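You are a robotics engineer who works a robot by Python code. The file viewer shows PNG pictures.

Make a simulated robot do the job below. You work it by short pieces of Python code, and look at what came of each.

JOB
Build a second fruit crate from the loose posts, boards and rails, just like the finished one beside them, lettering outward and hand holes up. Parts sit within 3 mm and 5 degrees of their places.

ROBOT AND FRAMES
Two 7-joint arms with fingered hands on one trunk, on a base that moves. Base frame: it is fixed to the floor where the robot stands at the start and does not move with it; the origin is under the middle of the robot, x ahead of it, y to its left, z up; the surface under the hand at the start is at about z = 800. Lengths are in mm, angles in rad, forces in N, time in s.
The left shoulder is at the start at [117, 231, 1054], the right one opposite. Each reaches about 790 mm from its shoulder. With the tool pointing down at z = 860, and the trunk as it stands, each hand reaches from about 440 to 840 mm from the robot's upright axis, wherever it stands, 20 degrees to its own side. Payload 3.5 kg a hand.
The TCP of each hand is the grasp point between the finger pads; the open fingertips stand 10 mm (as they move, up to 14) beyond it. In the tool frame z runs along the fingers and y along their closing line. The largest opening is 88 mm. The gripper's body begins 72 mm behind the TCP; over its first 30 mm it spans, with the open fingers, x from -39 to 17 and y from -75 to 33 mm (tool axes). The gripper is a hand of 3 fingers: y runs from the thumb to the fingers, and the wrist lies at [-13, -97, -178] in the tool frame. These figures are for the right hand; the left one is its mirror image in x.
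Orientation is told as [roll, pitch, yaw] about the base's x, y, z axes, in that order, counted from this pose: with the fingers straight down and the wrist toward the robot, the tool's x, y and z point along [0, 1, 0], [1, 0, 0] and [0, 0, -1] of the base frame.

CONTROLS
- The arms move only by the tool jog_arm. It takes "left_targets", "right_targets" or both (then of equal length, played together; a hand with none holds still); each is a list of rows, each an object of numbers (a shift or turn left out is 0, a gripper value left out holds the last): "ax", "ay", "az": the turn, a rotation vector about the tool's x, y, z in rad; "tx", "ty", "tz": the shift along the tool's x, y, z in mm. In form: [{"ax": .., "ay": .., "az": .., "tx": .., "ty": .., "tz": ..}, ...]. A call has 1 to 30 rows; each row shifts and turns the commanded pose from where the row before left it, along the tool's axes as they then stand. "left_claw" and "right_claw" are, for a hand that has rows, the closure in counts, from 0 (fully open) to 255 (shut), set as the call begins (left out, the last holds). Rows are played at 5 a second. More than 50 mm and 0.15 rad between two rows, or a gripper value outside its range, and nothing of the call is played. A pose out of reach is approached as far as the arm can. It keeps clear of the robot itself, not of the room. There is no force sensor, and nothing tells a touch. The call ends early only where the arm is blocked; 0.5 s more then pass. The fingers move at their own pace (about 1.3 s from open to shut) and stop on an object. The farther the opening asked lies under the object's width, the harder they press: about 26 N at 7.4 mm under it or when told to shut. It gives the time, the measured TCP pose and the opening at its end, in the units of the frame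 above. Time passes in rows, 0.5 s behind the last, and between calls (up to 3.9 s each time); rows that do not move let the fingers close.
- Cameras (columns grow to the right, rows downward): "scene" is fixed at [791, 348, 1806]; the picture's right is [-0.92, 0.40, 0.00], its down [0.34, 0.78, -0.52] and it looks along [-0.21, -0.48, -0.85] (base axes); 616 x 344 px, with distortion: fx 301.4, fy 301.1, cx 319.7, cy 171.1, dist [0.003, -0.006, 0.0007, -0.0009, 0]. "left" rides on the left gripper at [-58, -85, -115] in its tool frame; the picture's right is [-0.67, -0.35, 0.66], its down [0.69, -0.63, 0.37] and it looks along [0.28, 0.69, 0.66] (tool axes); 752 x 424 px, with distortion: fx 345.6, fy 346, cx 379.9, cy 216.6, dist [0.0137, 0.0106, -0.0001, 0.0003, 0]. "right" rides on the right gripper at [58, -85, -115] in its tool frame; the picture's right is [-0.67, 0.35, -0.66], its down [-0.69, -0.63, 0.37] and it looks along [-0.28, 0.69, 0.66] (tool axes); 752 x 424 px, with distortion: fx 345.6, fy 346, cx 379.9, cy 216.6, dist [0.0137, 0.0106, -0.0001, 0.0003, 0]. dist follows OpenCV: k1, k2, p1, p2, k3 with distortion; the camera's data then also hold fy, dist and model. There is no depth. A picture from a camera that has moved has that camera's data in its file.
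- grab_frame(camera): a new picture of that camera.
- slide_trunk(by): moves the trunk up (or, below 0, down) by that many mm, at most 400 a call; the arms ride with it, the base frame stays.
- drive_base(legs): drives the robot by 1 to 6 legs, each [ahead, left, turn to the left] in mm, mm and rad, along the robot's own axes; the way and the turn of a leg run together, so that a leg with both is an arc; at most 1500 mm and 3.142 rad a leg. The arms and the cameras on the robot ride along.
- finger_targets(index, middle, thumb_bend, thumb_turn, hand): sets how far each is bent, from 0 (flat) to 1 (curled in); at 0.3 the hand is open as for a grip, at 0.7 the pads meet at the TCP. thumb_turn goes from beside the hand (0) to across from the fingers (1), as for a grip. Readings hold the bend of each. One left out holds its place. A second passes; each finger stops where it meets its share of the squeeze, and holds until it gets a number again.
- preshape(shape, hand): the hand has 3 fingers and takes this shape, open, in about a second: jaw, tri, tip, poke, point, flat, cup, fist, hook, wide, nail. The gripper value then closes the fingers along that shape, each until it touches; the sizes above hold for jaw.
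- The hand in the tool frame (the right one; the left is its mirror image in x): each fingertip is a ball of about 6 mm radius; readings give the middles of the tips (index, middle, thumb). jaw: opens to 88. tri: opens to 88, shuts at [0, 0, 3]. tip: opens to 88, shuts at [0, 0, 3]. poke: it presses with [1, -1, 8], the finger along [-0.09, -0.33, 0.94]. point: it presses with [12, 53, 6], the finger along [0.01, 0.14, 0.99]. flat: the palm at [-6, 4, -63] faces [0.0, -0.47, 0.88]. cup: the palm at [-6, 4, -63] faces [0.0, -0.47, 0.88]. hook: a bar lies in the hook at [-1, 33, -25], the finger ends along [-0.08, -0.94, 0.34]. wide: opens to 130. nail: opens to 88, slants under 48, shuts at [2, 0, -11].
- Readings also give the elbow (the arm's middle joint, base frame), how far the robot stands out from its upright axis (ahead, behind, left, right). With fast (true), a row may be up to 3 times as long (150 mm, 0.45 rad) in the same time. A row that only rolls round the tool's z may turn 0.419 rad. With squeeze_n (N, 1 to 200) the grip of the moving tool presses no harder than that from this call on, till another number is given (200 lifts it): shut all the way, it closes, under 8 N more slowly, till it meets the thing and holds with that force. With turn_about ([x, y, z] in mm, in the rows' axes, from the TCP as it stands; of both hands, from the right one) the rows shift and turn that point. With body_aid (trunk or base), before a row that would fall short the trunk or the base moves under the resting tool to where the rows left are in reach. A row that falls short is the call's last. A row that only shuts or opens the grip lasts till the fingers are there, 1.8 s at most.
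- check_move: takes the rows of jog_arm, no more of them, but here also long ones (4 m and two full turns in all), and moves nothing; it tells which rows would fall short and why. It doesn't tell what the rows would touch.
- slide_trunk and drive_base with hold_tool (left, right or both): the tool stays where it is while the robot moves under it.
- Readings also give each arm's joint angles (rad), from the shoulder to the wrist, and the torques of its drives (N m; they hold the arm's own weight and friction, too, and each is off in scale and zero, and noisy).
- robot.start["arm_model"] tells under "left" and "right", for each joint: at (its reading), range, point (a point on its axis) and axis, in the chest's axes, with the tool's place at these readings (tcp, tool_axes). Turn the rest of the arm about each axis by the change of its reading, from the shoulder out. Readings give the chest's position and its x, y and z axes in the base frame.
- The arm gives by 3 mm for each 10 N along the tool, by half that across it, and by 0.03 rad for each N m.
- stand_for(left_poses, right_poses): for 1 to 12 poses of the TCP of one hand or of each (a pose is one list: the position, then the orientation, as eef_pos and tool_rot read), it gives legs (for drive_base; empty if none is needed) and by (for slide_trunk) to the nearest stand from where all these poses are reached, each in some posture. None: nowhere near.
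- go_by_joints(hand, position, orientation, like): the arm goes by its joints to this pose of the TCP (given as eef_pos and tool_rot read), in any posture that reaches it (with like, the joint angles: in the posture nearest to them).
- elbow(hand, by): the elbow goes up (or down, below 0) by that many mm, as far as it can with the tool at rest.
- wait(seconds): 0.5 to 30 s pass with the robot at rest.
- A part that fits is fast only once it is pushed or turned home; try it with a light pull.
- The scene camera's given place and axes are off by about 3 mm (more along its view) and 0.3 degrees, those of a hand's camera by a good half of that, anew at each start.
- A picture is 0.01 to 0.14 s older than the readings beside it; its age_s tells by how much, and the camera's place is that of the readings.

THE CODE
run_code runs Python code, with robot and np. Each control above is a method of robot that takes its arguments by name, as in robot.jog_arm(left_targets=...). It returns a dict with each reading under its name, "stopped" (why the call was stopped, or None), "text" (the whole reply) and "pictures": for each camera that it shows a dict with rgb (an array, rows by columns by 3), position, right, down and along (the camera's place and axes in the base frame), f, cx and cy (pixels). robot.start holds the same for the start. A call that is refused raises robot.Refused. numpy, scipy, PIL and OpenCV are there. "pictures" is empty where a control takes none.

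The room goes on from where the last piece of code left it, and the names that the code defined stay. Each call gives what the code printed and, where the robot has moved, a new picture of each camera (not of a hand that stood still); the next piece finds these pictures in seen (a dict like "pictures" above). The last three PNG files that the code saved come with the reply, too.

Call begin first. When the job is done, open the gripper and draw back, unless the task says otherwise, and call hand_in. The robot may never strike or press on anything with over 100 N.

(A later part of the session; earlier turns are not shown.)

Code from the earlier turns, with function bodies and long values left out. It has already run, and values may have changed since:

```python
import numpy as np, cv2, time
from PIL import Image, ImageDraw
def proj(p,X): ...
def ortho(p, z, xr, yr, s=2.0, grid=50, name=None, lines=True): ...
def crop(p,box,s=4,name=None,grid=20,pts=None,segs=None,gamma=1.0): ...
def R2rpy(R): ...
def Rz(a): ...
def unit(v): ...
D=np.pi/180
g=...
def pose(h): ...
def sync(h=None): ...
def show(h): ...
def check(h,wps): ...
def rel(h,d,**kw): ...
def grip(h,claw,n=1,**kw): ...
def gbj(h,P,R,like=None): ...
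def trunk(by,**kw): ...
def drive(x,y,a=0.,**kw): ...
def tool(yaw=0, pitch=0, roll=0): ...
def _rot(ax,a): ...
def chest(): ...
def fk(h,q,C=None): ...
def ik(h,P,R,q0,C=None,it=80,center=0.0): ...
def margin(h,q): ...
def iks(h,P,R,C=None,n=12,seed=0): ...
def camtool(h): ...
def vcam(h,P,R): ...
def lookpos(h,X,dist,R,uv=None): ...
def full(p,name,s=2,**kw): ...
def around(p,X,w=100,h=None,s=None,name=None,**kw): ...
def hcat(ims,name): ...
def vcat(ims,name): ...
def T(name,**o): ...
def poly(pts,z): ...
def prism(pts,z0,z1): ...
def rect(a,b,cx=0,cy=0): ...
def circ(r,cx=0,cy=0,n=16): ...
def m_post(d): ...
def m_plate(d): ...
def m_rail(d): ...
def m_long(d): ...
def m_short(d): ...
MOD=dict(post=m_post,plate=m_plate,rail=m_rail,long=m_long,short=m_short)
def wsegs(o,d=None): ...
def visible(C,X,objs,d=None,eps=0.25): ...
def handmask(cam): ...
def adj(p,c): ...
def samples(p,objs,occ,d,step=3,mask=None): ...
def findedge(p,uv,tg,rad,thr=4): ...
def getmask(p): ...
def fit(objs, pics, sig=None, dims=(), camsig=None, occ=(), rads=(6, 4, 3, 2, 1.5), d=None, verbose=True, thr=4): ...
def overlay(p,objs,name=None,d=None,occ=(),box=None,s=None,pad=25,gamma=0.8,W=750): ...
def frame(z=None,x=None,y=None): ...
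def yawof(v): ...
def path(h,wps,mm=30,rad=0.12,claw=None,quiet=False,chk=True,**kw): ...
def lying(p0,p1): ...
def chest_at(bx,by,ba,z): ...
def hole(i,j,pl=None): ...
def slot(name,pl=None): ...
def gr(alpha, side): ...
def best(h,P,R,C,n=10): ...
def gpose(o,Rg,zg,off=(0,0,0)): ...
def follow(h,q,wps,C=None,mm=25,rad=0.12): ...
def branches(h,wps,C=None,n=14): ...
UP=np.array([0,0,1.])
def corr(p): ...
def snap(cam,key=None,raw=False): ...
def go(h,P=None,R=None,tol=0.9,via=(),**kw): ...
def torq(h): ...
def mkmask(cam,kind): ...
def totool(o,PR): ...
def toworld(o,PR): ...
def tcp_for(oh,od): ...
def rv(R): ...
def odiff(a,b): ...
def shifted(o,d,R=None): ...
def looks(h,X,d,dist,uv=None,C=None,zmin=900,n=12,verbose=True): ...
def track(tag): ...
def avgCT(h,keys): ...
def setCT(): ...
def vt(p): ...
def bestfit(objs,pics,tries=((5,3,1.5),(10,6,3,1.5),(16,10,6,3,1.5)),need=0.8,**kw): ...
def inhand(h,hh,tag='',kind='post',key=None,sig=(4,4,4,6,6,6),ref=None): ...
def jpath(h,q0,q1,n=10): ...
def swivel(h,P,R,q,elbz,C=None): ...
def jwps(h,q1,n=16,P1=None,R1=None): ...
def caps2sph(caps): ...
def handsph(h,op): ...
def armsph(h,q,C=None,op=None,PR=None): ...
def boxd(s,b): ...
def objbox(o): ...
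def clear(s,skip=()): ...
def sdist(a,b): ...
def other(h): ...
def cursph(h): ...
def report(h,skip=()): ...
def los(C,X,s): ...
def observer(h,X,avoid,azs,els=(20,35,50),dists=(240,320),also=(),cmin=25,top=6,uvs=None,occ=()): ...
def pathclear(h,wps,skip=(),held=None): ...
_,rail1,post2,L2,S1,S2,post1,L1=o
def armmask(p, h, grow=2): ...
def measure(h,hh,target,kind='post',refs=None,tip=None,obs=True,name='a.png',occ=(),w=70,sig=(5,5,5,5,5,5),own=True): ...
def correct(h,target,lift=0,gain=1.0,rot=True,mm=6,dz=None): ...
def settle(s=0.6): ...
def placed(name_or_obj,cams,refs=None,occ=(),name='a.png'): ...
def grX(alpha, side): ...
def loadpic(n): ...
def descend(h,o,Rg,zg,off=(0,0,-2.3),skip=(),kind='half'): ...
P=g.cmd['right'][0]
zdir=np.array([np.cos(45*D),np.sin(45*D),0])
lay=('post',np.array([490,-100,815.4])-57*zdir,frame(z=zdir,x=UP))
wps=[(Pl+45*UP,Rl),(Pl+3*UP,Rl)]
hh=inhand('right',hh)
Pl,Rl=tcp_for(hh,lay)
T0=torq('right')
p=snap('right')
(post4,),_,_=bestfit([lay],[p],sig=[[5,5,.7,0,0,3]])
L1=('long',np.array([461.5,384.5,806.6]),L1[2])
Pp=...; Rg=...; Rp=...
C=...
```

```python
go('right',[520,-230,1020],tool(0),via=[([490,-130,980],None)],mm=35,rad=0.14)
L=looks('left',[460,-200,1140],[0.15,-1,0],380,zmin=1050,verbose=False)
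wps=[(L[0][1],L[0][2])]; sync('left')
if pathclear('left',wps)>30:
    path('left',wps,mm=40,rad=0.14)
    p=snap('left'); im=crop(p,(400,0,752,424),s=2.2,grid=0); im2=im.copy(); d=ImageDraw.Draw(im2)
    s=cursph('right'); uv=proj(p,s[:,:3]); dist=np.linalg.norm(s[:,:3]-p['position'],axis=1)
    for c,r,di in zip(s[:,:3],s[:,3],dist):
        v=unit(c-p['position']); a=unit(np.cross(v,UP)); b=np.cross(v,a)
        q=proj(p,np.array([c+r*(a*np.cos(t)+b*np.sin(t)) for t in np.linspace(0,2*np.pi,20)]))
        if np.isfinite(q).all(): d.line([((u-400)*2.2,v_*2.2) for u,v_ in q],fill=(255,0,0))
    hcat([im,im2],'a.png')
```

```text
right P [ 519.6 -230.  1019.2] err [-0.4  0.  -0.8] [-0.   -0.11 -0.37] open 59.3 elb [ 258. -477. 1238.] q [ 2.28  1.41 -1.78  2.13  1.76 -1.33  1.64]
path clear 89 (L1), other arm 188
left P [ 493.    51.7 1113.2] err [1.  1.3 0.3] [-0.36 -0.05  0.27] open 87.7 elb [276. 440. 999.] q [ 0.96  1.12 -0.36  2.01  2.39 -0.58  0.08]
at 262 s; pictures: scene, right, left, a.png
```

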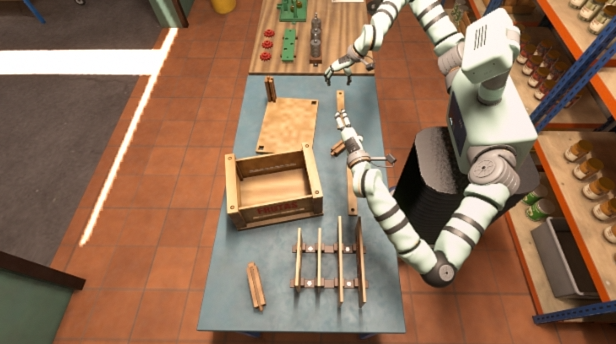

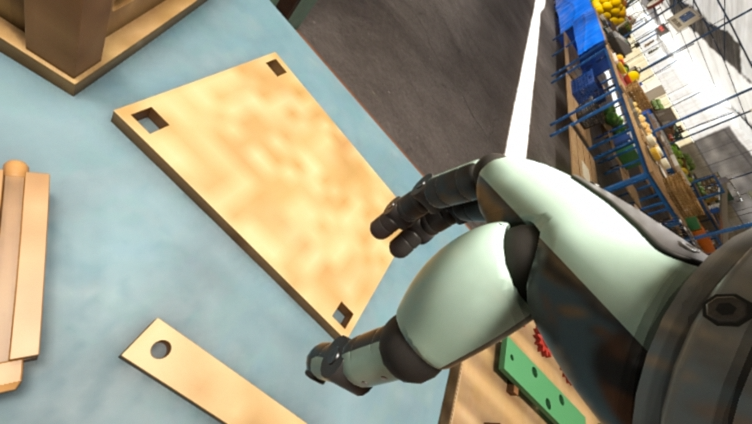

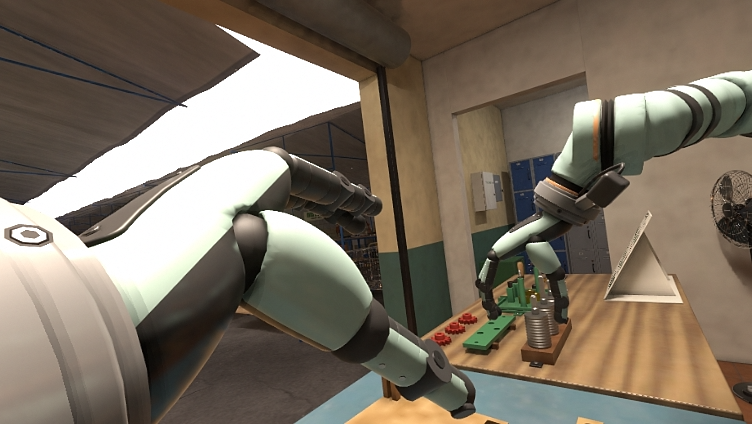

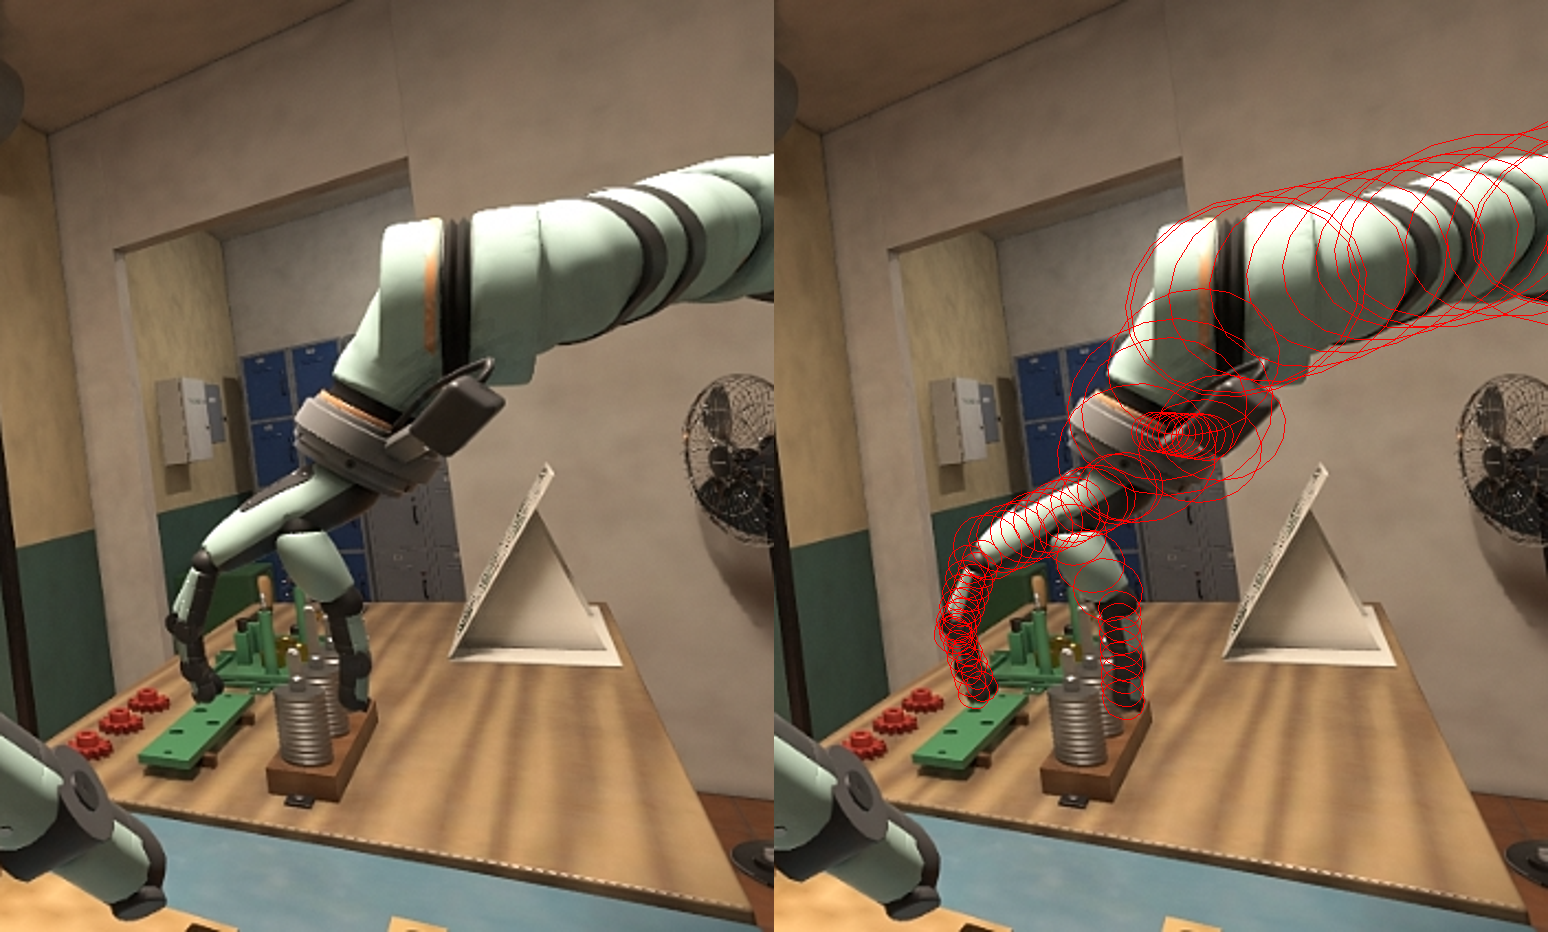

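```python
go('left',[470,200,1130],tool(20),mm=40,rad=0.14)
go('right',[500,-200,1110],tool(10),mm=40)
go('left',None,tool(75,0,0),mm=40,rad=0.14)
p=snap('left'); ortho(p,0,(-700,1500),(300,2500),s=0.45,grid=100,name='a.png')
go('left',[440,180,1130],tool(-10),mm=40,rad=0.14)
```

```text
left P [ 470.9  199.6 1130.2] err [ 0.9 -0.4  0.2] [-0.01  0.54 -0.03] open 87.7 elb [ 251.  426. 1231.] q [ 2.16  1.46 -1.22  2.08  2.32 -2.17  2.17]
right P [ 499.2 -200.3 1108.9] err [-0.8 -0.3 -1.1] [ 0.09 -0.16 -0.28] open 59.2 elb [ 245. -467. 1264.] q [ 2.43  1.4  -1.68  2.03  2.07 -1.43  1.41]
left P [ 470.3  199.8 1130.3] err [-0.6  0.1  0.1] [ 0.08 -0.14 -0.14] open 87.7 elb [ 240.  330. 1337.] q [ 2.79  1.1  -2.14  1.84  2.72 -2.25  3.03]
left P [ 439.6  180.6 1129.7] err [-0.4  0.6 -0.3] [-0.18 -0.03 -0.28] open 87.7 elb [ 199.  448. 1235.] q [ 2.35  1.62 -1.44  2.18  2.24 -1.64  1.43]
at 272 s; pictures: scene, right, left, a.png
```

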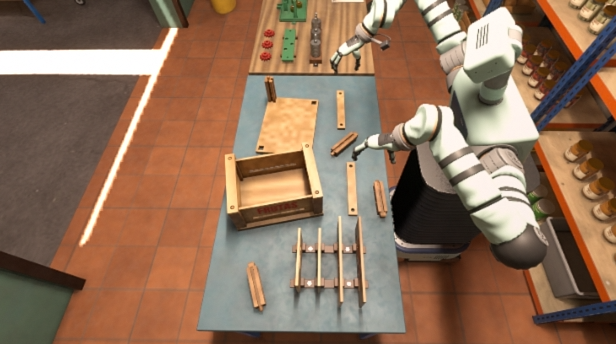

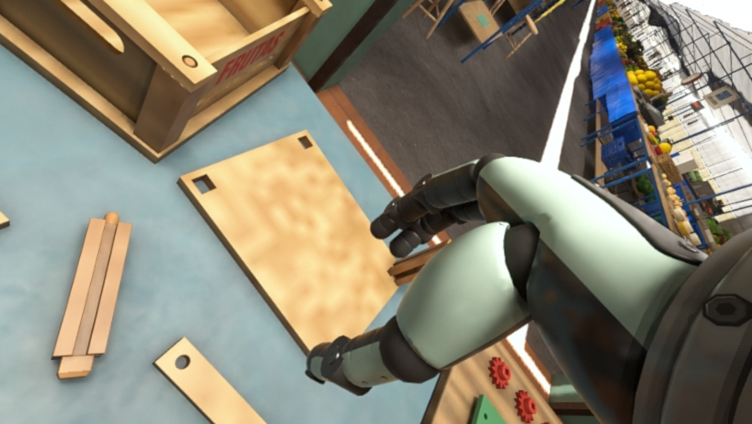

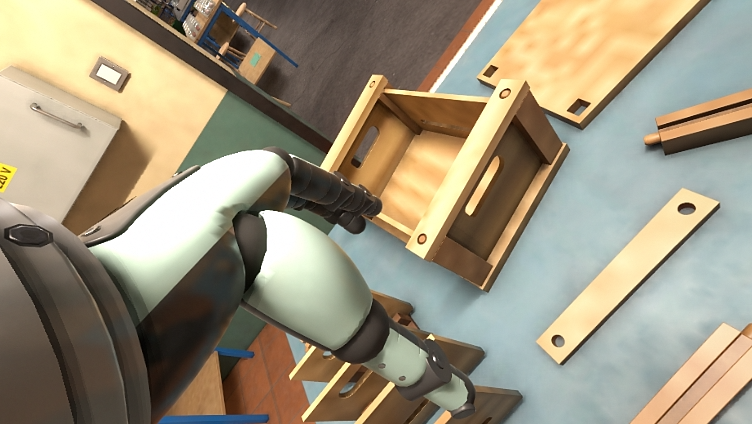

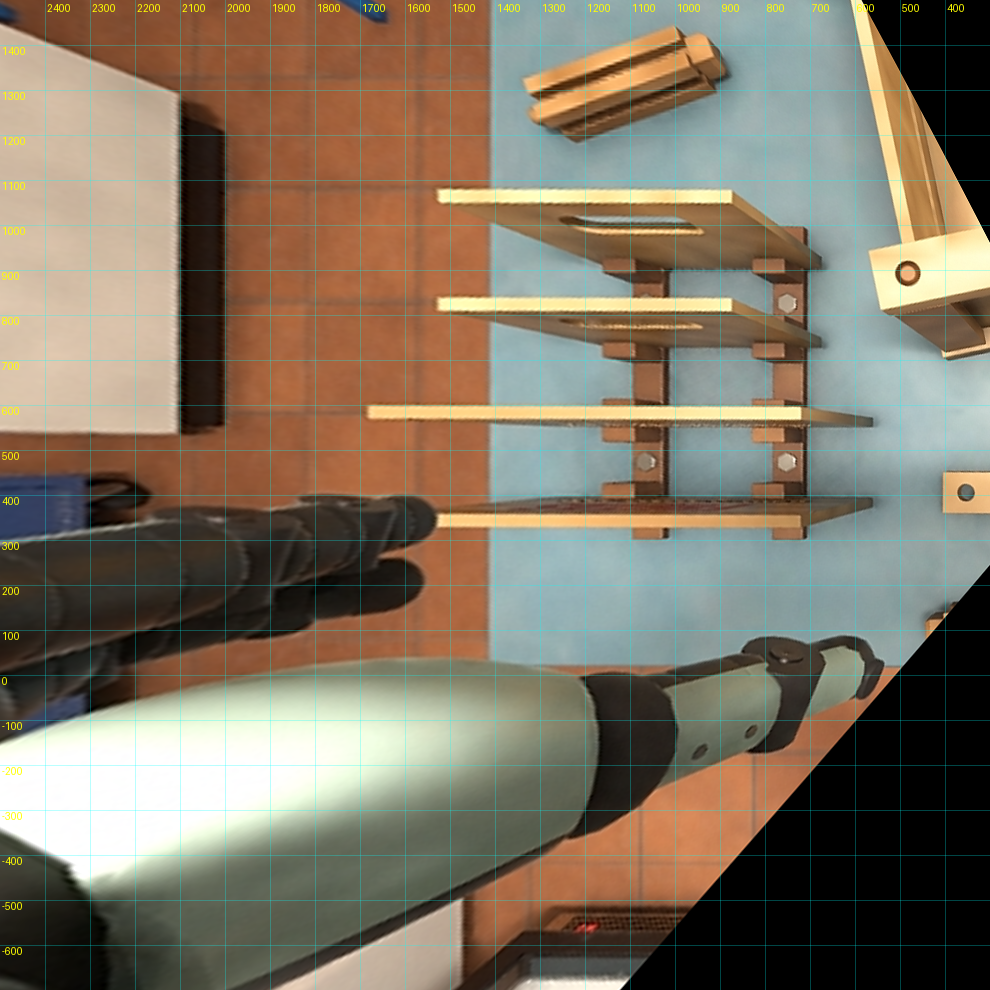

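```python
drive(10,560,0); drive(76,560,0)
Rg=gr(20,1); post1=('post',np.array([*post1[1][:2],815.4]),post1[2]); Pp,Rp=gpose(post1,Rg,62,(0,0,-2.3))
sync('right'); wps=[(Pp+[0,0,190],Rp),(Pp+[10,0,90],Rp)]
print(check('right',wps+[(Pp,Rp)])[:200])
if pathclear('right',wps)>20:
    go('right',*wps[1],via=wps[:1],mm=30); report('right')
    p=snap('right'); p['mask']=mkmask('right','half')
    (post1,),_,_=bestfit([post1],[p],sig=[[5,5,.7,0,0,3]]); print(post1[1],g.frac,g.x[:6]); overlay(p,[post1],'a.png')
```

```text
base [  6.882 546.66    0.001]
base [ 75.85  556.807   0.004]
every row is in reach
right fingertips at the last pose, as now bent (base frame): [[931.0, 95.0, 811.0], [930.0, 81.0, 816.0], [860.0, 97.0, 813.0]]
path clear 66 (post1), other arm 235
right P [789.3 453.  906.4] err [-0.2  0.3 -1.2] [ 0.01 -0.36 -0.22] open 59.2 elb [ 468.  283. 1150.] q [ 1.93  0.66 -1.75  1.17  1.52 -1.08  1.  ]
right clear 64 (post1), other arm 268
[801.093 395.267 815.866] 0.9345335515548282 [ 0.742  1.802  0.466  0.     0.    -0.006]
at 281 s; pictures: scene, right, left, a.png
```

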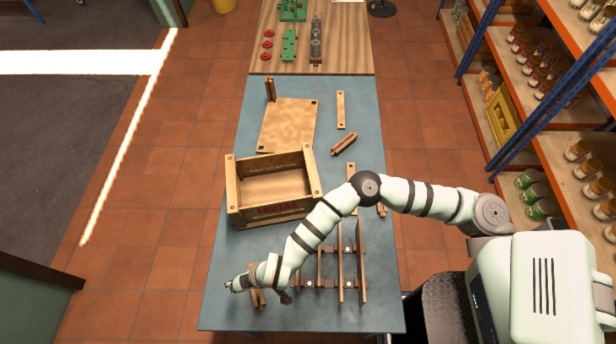

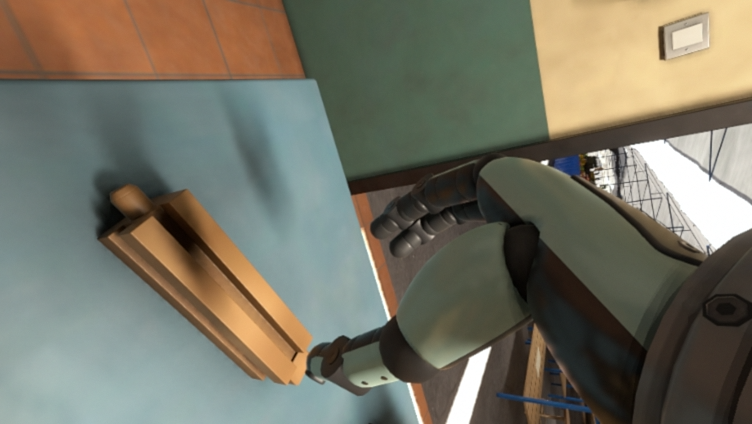

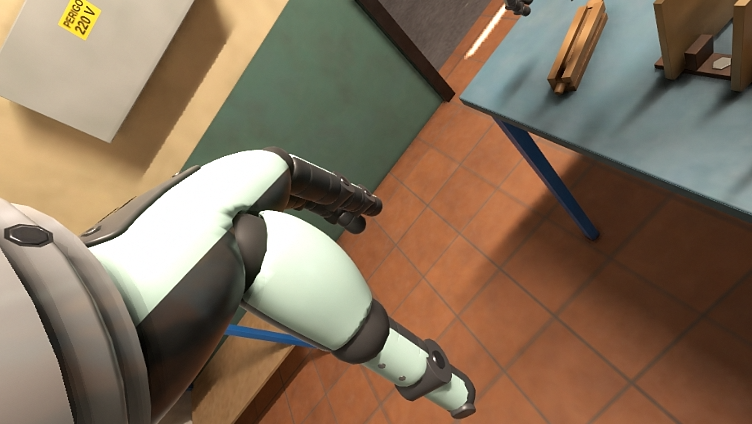

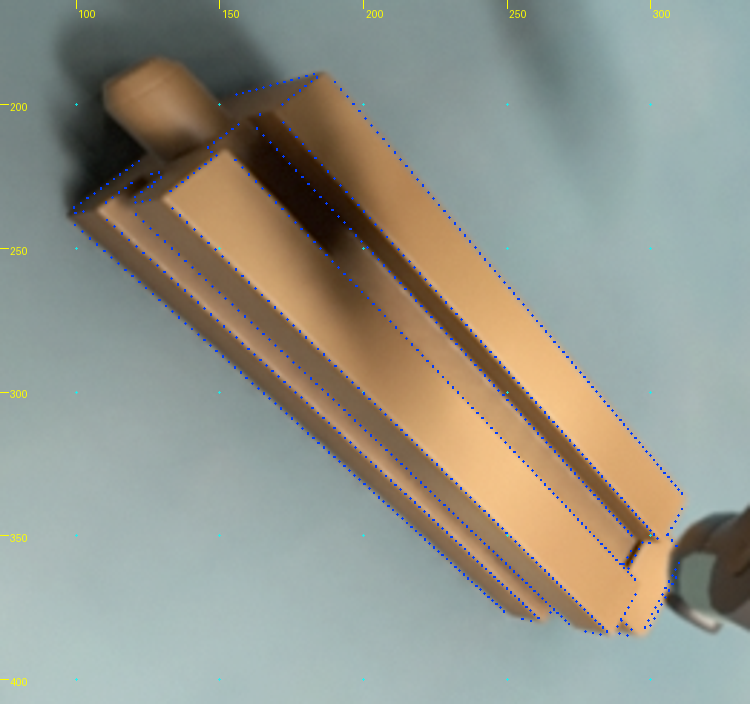

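```python
hh=descend('right',post1,Rg,61,off=(0,1.5,-2.3),skip=['post1','table'])
grip('right',255,squeeze_n=8)
hh=inhand('right',hh,'gripped')
rel('right',[0,0,12],mm=4)
hh=inhand('right',hh,'lifted')
settle(4); hh=inhand('right',hh)
```

```text
to go [  0.3  -0.6 -25.2] frac 0.86
to go [ 0.1  0.2 -0.6] frac 0.76
tcp in part frame [-1.3  2.7 61.6]
right clear 20 (S2), other arm 287
right open 23.9 tips [[4.8, 16.2, 2.8], [-10.0, 15.8, 3.9], [0.1, -23.1, 2.9]] bend [0.61, 0.61, 0.56, 1.0]
gripped t 287.7 open 23.9 held [-56.9  -5.   23.8] [-0.17  0.17  1.17] inl 0.83 of 465
right P [782.6 454.6 829.2] err [ 0.3  0.6 -0.3] [-0.18  0.13 -0.05] open 23.9 elb [ 475.  286. 1108.] q [ 1.84  0.61 -1.82  1.17  1.37 -0.99  1.11]
lifted t 288.7 open 23.9 held [-56.3  -4.7  24.5] [0.13 0.94 1.04] inl 0.77 of 504
 t 292.7 open 24.0 held [-56.1  -5.5  25.6] [1.24 2.21 1.51] inl 0.81 of 498
at 293 s; pictures: scene, right
```

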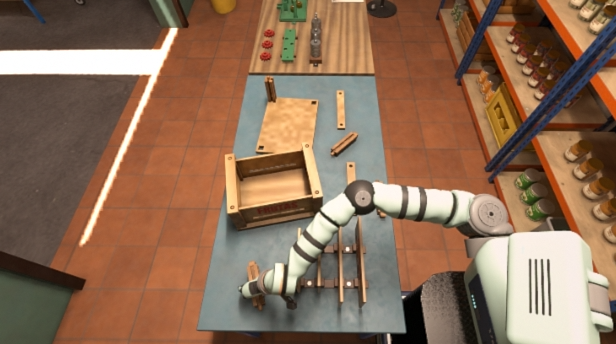

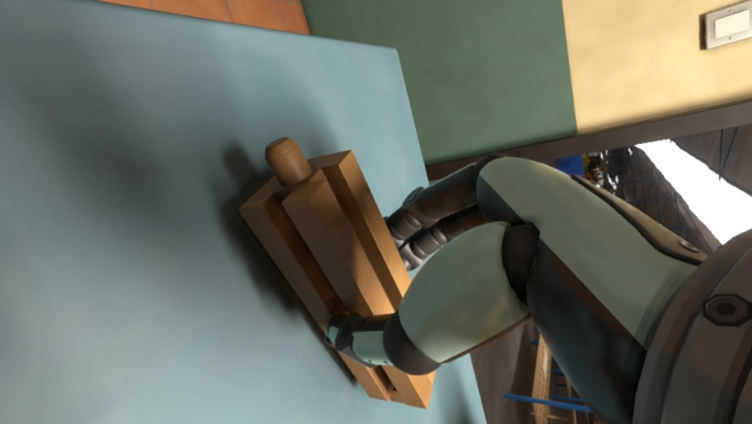

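```python
for i in range(4):
    settle(3); hh=inhand('right',hh); print(g.st['right_fingertips'])
rel('right',[0,0,10],mm=10); hh=inhand('right',hh)
rel('right',[0,0,-10],mm=10); hh=inhand('right',hh)
```

```text
t 295.7 open 23.9 held [-56.2  -4.4  25.5] [0.73 1.95 0.58] inl 0.79 of 485
[[4.8, 16.2, 2.8], [-8.3, 16.2, 2.8], [0.9, -21.7, 1.9]]
 t 298.7 open 23.9 held [-56.2  -4.4  25.5] [0.73 1.95 0.59] inl 0.79 of 485
[[4.8, 16.2, 2.8], [-8.3, 16.2, 2.8], [0.9, -21.7, 1.9]]
 t 301.7 open 23.9 held [-56.2  -4.4  25.5] [0.73 1.96 0.58] inl 0.81 of 484
[[4.8, 16.2, 2.8], [-8.3, 16.2, 2.8], [0.9, -21.7, 1.9]]
 t 304.7 open 23.9 held [-56.2  -4.4  25.5] [0.73 1.96 0.59] inl 0.81 of 485
[[4.8, 16.2, 2.8], [-8.3, 16.2, 2.8], [0.9, -21.7, 1.9]]
right P [783.4 454.1 839.5] err [1.1 0.1 0. ] [-0.29  0.09 -0.05] open 23.9 elb [ 470.  288. 1115.] q [ 1.85  0.62 -1.81  1.18  1.39 -1.    1.1 ]
 t 305.4 open 23.9 held [-56.2  -4.4  25.5] [0.71 1.96 0.59] inl 0.79 of 485
right P [781.6 455.3 828.4] err [-0.6  1.4 -1.1] [-0.22  0.23 -0.05] open 23.9 elb [ 473.  287. 1110.] q [ 1.84  0.61 -1.81  1.17  1.36 -1.    1.11]
 t 306.0 open 23.9 held [-56.2  -4.4  25.6] [0.75 2.   0.58] inl 0.79 of 484
at 306 s; pictures: scene
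```

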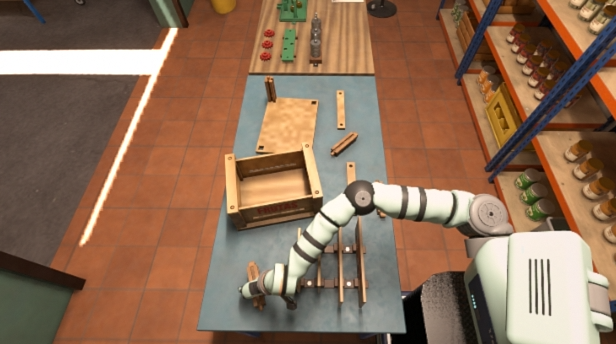

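```python
g.objs.pop('post1')
rel('right',[-10,0,185],mm=20); hh=inhand('right',hh)
drive(30,60,0); drive(78,60,0)
hh=inhand('right',hh); show('right'); report('right')
Pd,Rd=tcp_for(hh,slot('FL')); Ph=Pd+[-30,-90,110]
sync('right'); P,R=g.cmd['right']
wps=[(np.array([760,-170,1010.]),None),(Ph,Rd),(Pd+[0,0,40],Rd),(Pd,Rd)]
print(check('right',wps)[:200]); qs,at=follow('right',g.st['right_joint angles'],wps)
print(at if qs is None else [(q.round(2),fk('right',q)[2][3].round(0)) for q in at])
for q in iks('right',Pd,Rd,n=16): print('  ',q.round(2),margin('right',q).round(2),fk('right',q)[2][3].round(0),clear(armsph('right',q,op=32)))
```

```text
right P [ 772.7  453.7 1012.9] err [ 0.5 -0.3 -1.6] [-0.18  0.13 -0.05] open 23.4 elb [ 449.  269. 1205.] q [ 2.11  0.75 -1.7   1.23  1.73 -1.27  0.94]
 t 308.5 open 23.4 held [-55.9  -5.5  25.7] [0.11 1.95 2.14] inl 0.80 of 507
base [31.118 68.804 -0.001]
base [71.947 59.571 -0.002]
 t 313.4 open 23.9 held [-55.1  -5.8  26.9] [1.04 3.55 2.21] inl 0.66 of 491
right P [ 772.   -50.  1012.9] err [0. 0. 0.] [0. 0. 0.] open 23.9 elb [ 447. -228. 1205.] q [ 2.11  0.76 -1.69  1.23  1.73 -1.27  0.94]
right clear 77 (crate), other arm 233
every row is in reach
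right fingertips at the last pose, as now bent (base frame): [[738.0, -416.0, 883.0], [736.0, -421.0, 869.0], [703.0, -400.0, 877.0]]
[(array([ 1.93,  1.07, -1.51,  1.41,  1.64, -1.28,  0.8 ]), array([ 420., -326., 1178.])), (array([ 1.17,  0.93, -0.53,  1.05,  2.24, -0.88,  0.58]), array([ 400., -358., 1005.])), (array([ 1.18,  0.6 , -0.41,  0.87,  1.96, -0.82,  0.5 ]), array([ 429., -278.,  961.])), (array([ 1.15,  0.52, -0.3 ,  0.76,  1.95, -0.85,  0.35]), array([ 427., -259.,  944.]))]
   [ 1.14  0.48 -0.2   0.76  1.86 -0.9   0.37] 0.73 [ 427. -252.  939.] (np.float64(45.775595315026614), 'plate')
   [ 1.59  0.76 -1.87  0.78  0.55  0.61  2.24] 0.7 [ 456. -278. 1055.] (np.float64(45.77559441949064), 'plate')
   [ 1.64  0.74 -2.    0.77 -2.11 -0.65 -0.64] 0.57 [ 459. -272. 1062.] (np.float64(45.77559348886584), 'plate')
   [ 1.35  0.05  1.18  0.77  0.86 -1.44  0.24] 0.45 [ 444. -144.  953.] (np.float64(45.775591881675126), 'plate')
   [1.68 0.07 2.12 0.77 2.43 1.48 2.16] 0.43 [ 466. -127. 1025.] (np.float64(45.7755937432779), 'plate')
   [ 1.55  0.02  1.73  0.78  0.46 -1.5   0.04] 0.42 [ 457. -125.  993.] (np.float64(45.77559565655237), 'plate')
at 313 s; pictures: scene, right, left
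```

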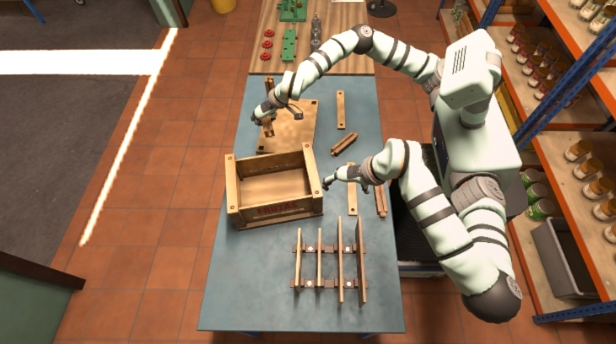

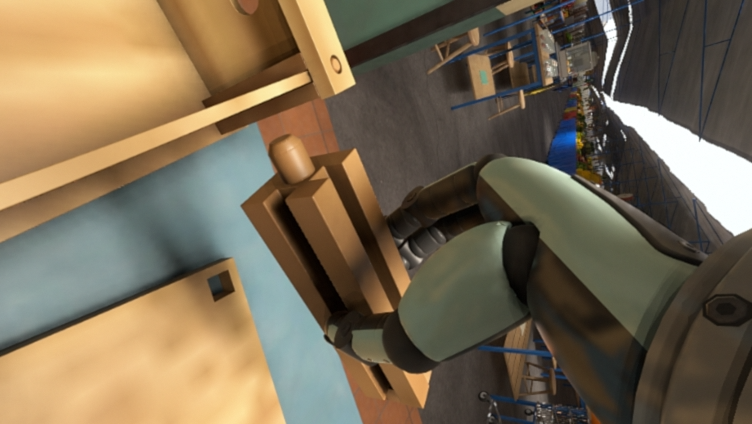

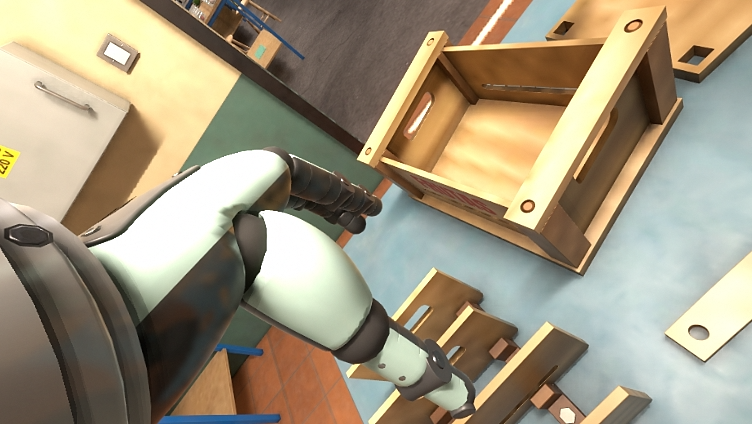

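```python
wps=[(np.array([760,-150,1000.]),None),(Pd+[-20,-40,100],Rd)]
if pathclear('right',wps,held=hh)>15:
    path('right',wps,mm=20,rad=0.1); report('right')
    hh=inhand('right',hh); Pd,Rd=tcp_for(hh,slot('FL'))
    go('right',Pd+38*UP,Rd,mm=15); report('right')
    q=ik('right',Pd,Rd,g.st['right_joint angles'])[0]; av=np.vstack([armsph('right',q),cursph('right')])
    MOD['crate']=lambda d:(prism(rect(152,112),0,150),[([-152,-112,0],[152,112,150])])
    crate=('crate',np.array([745.9,128.5,800.]),Rz(11.8*D))
    ob=observer('left',slot('FL')[1]+5*UP,av,azs=(-40,-25,-10,5,20),els=(20,30,40,50),dists=(260,320,400),uvs=[(540,200),(560,100),(640,230),(470,110)],occ=[crate])
```

```text
path clear 53 (crate), other arm 231
right P [ 806.8 -122.   978.5] err [-0.7 -0.2  0.4] [ 0.01 -0.02  0.18] open 24.1 elb [ 415. -355. 1035.] q [ 1.33  0.98 -0.94  1.09  2.47 -0.61  0.45]
right clear 83 (FR), other arm 450
 t 318.4 open 24.1 held [-56.1  -5.2  25.8] [0.8  2.2  1.16] inl 0.83 of 495
right P [826.6 -81.9 914.5] err [-1.5 -0.  -1.9] [-0.02 -0.06  0.13] open 23.4 elb [ 429. -305.  996.] q [ 1.28  0.77 -0.87  0.9   2.45 -0.6   0.31]
right clear 74 (FR), other arm 438
20 30 320 turn 33 clear 31 [639. -67. 897.] [ 2.11 -0.02 -1.76  0.99  1.81 -1.85  2.39]
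20 40 320 turn 30 clear 34 [695. -63. 963.] [ 2.12  0.01 -1.66  0.86  1.59 -1.77  1.97]
5 50 320 turn 30 clear 44 [ 752.  -31. 1016.] [ 2.08  0.23 -1.52  0.98  1.31 -1.47  1.43]
20 40 320 turn 48 clear 44 [680. -44. 974.] [ 2.21 -0.   -1.82  0.99  1.73 -2.    2.6 ]
20 30 320 turn 45 clear 30 [659. -67. 920.] [ 2.12 -0.03 -1.81  1.09  1.61 -1.95  2.75]
-10 50 320 turn 41 clear 45 [ 754.   12. 1005.] [ 2.05  0.27 -1.47  0.9   1.5  -1.51  0.87]
at 321 s; pictures: scene, right
```

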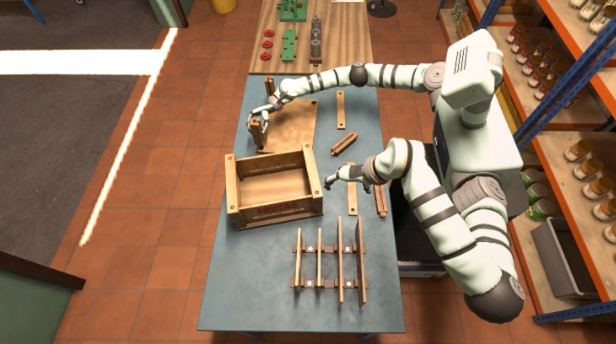

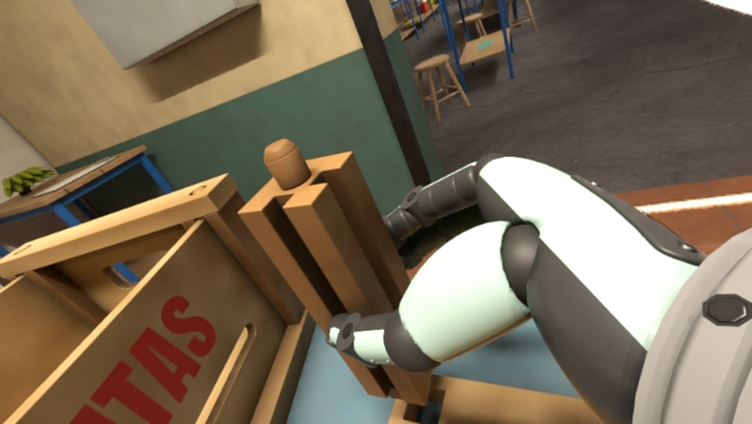

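```python
o=[x for x in ob if x['az']==5 and x['el']==50][0]; sync('left')
wps=[(o['P']+[-60,30,70],o['R']),(o['P'],o['R'])]
if pathclear('left',wps)>20:
    path('left',wps,mm=30); report('left'); settle()
    tg=slot('FL'); occ=[crate,g.objs['FR']]
    hh=measure('right',hh,tg,tip=g.tip,occ=occ)
```

```text
path clear 44 (crate), other arm 82
left P [ 754.6  -31.5 1016.4] err [ 3.  -0.2  0.5] [ 0.22 -0.03  0.06] open 87.7 elb [ 452.  201. 1175.] q [ 2.12  0.25 -1.61  1.01  1.36 -1.43  1.45]
left clear 45 (crate), other arm 83
t 325.8 tip err [[-1.33, -1.25, 36.76]] rot [ 1.59 -0.44  0.49] inl 0.88 [(458, 509), (308, 393)] held [-55.3  -4.9  27.3] open 23.3 tcp [827.7 -83.5 916. ]
at 326 s; pictures: scene, left, a.png
```

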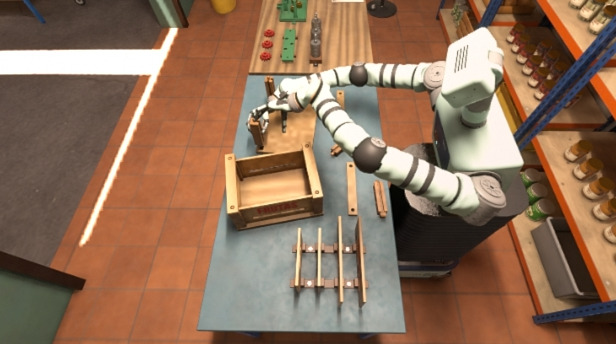

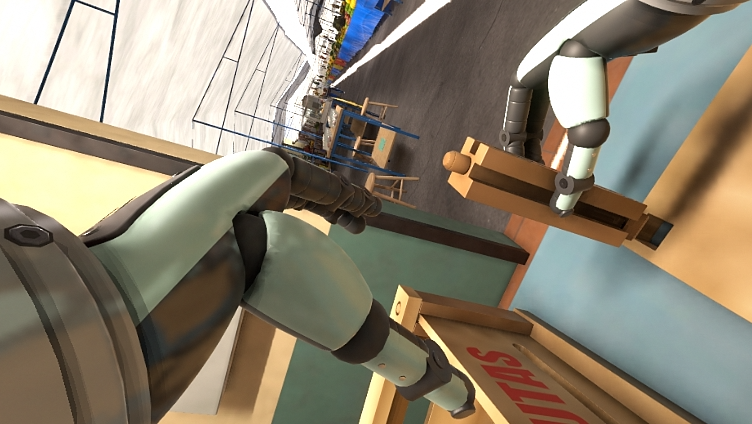

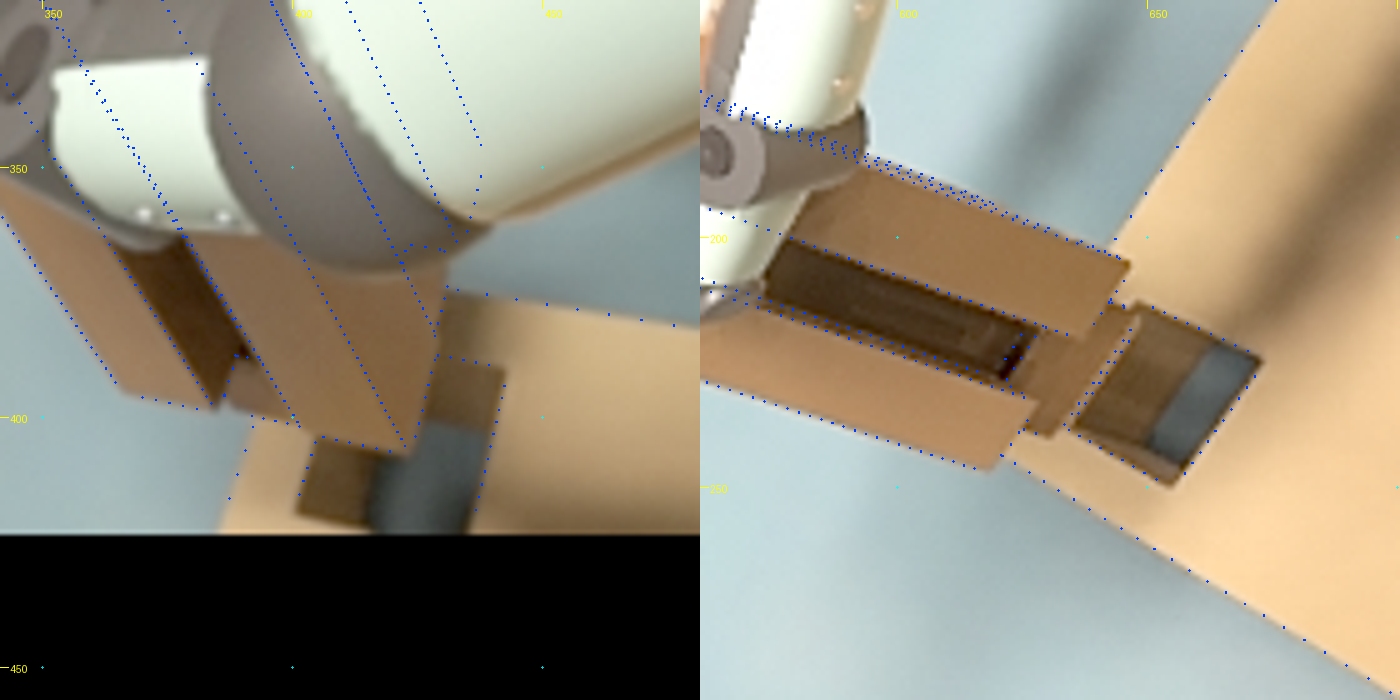

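```python
lib14=r'''
def insert_post(h,hh,tg,occ,obs=True,kind='post'):
    for k in range(6):
        correct(h,tg,19.5,gain=1.0 if k==0 else 0.8,mm=4); settle()
        hh=measure(h,hh,tg,tip=g.tip,occ=occ,obs=obs,name=None,kind=kind)
        e=g.cur[1]+g.cur[2]@g.tip-tg[1]-tg[2]@g.tip
        if np.abs(e[:2]).max()<1.0 and np.abs(rv(g.cur[2]@tg[2].T)).max()<1.2: break
    else: print('not aligned'); return hh,False
    T0=torq(h)
    for k in range(6):
        z0=g.cur[1][2]-tg[1][2]; dz=-min(7,z0+0.8)
        rel(h,[0,0,dz],mm=2.5,quiet=True,chk=False); settle()
        hh=measure(h,hh,tg,tip=g.tip,occ=occ,obs=obs,kind=kind); print('   dT',torq(h)-T0)
        z1=g.cur[1][2]-tg[1][2]
        if z1<0.9: return hh,True
        if z0-z1<-dz-3: print('not following'); return hh,False
    return hh,False
'''
open('lib14.py','w').write(lib14); exec(lib14)
hh,ok=insert_post('right',hh,tg,occ); print(ok); report('right',['plate'])
```

```text
t 328.4 tip err [[0.16, 1.61, 20.04]] rot [ 0.04 -0.09  0.15] inl 0.84 [(449, 512), (294, 369)] held [-55.3  -4.9  27.3] open 23.3 tcp [829.  -79.3 898.8]
t 329.7 tip err [[-1.14, -0.27, 20.18]] rot [-0.7   0.77 -1.01] inl 0.79 [(458, 538), (315, 373)] held [-55.   -6.   26.8] open 23.6 tcp [828.6 -79.3 899.2]
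t 330.7 tip err [[-0.69, -0.68, 20.03]] rot [-0.13  0.39 -0.53] inl 0.81 [(455, 540), (299, 369)] held [-55.   -6.   26.8] open 23.6 tcp [828.7 -79.5 898.6]
t 332.4 tip err [[0.78, -0.69, 13.8]] rot [-0.14 -0.33 -0.15] inl 0.81 [(443, 521), (285, 362)] held [-55.2  -5.2  26.9] open 23.7 tcp [829.1 -82.  891.8]
   dT [ 0.11  0.3  -0.15 -0.03  0.05  0.01 -0.02]
t 334.0 tip err [[0.39, -0.18, 6.55]] rot [-0.03 -0.28  0.13] inl 0.85 [(437, 493), (272, 338)] held [-55.2  -5.   27.2] open 23.7 tcp [827.9 -80.8 885.5]
   dT [-0.45 -0.49  0.05 -0.04  0.13 -0.06 -0.01]
t 335.7 tip err [[-0.31, -0.31, 1.17]] rot [ 0.11 -0.06  0.04] inl 0.87 [(447, 495), (265, 329)] held [-54.5  -5.2  27. ] open 23.7 tcp [829.2 -80.  879.1]
   dT [-2.3  -0.34 -1.75 -0.35 -0.37 -0.45 -0.13]
t 336.6 tip err [[-0.05, -0.29, 0.82]] rot [0.14 0.01 0.02] inl 0.85 [(453, 499), (269, 338)] held [-54.   -5.2  26.8] open 23.7 tcp [828.7 -82.  878. ]
   dT [-4.09 -1.09 -2.85 -0.91 -0.71 -0.68 -0.18]
True
right clear 61 (table), other arm 104
at 337 s; pictures: scene, right, a.png
```

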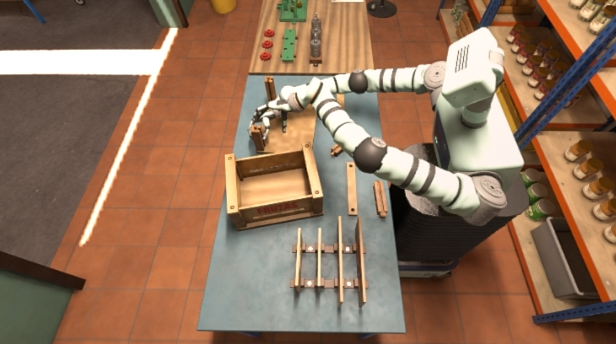

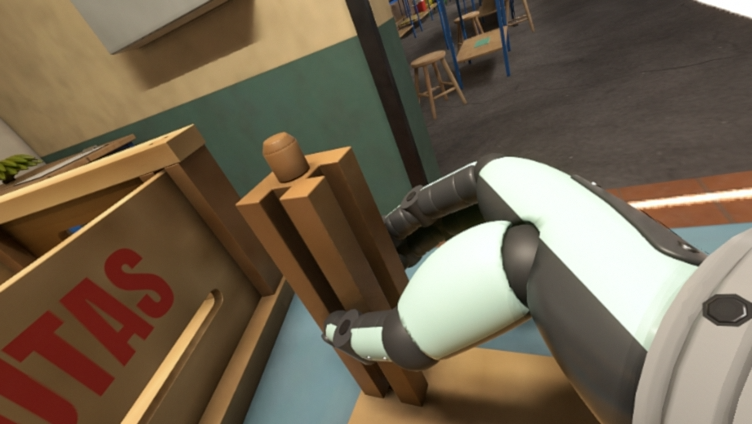

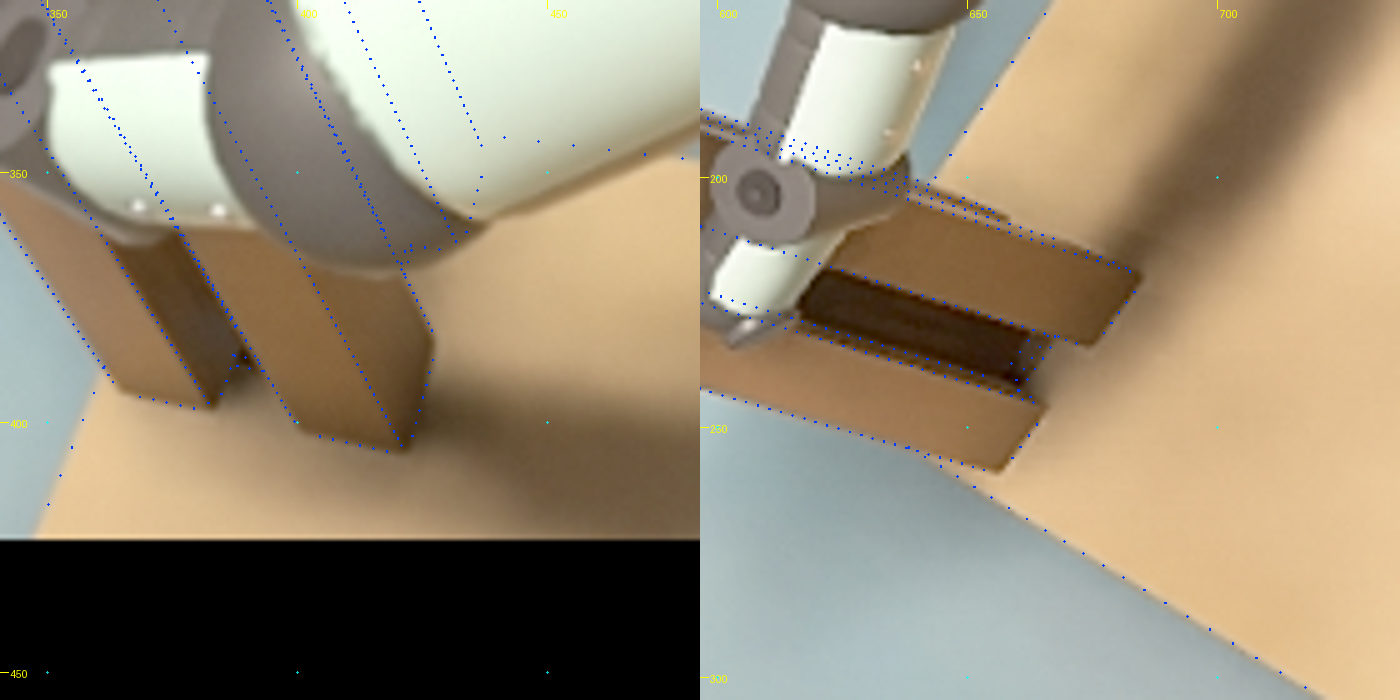

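```python
rel('right',[0,0,1.5],mm=1.5,quiet=True,chk=False)
grip('right',70)
R=g.cmd['right'][1]; rel('right',-R[:,2]*42+[-5,0,5],mm=12); report('right')
g.objs['FL']=placed('FL',['left','right'],occ=occ)
sync()
wps=[(g.cmd['left'][0]+[-60,30,70],None),([480,300,1100],tool(-15))]
if pathclear('left',wps)>20: path('left',wps,mm=35)
wps=[(g.cmd['right'][0]+[-70,0,90],None),([600,-150,1020],tool(-20))]
if pathclear('right',wps)>5: path('right',wps,mm=30)
```

```text
right open 63.7 tips [[5.6, 37.9, 4.3], [-8.9, 38.6, 3.3], [-0.1, -37.9, 1.5]] bend [0.4, 0.41, 0.42, 0.99]
right P [ 819.3 -119.3  900. ] err [-0.6 -1.2  1.2] [-0.03  0.1  -0.51] open 63.3 elb [ 418. -319.  991.] q [ 1.21  0.79 -0.79  0.89  2.45 -0.67  0.26]
right clear 56 (FR), other arm 112
placed err [0.12 0.05 0.87] [ 0.11 -0.05  0.06] [(371, 488), (337, 368)] cams [ 0.2 -0.5 -0.5  0.   0.  -0.  -0.3 -1.1 -0.2 -0.1  0.  -0. ]
path clear 46 (crate), other arm 117
left P [ 480.3  303.1 1099.1] err [ 0.3  3.1 -0.9] [-0.27 -0.11 -0.03] open 87.7 elb [ 225.  570. 1208.] q [ 2.23  1.83 -1.37  2.34  2.22 -1.53  1.25]
path clear 13 (FL), other arm 313
right P [ 599.  -150.3 1018.9] err [-1.  -0.3 -1.1] [-0.12 -0.32  0.15] open 63.3 elb [ 350. -372. 1236.] q [ 2.21  1.33 -1.7   2.09  1.83 -1.64  2.08]
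at 347 s; pictures: scene, right, left, a.png
```

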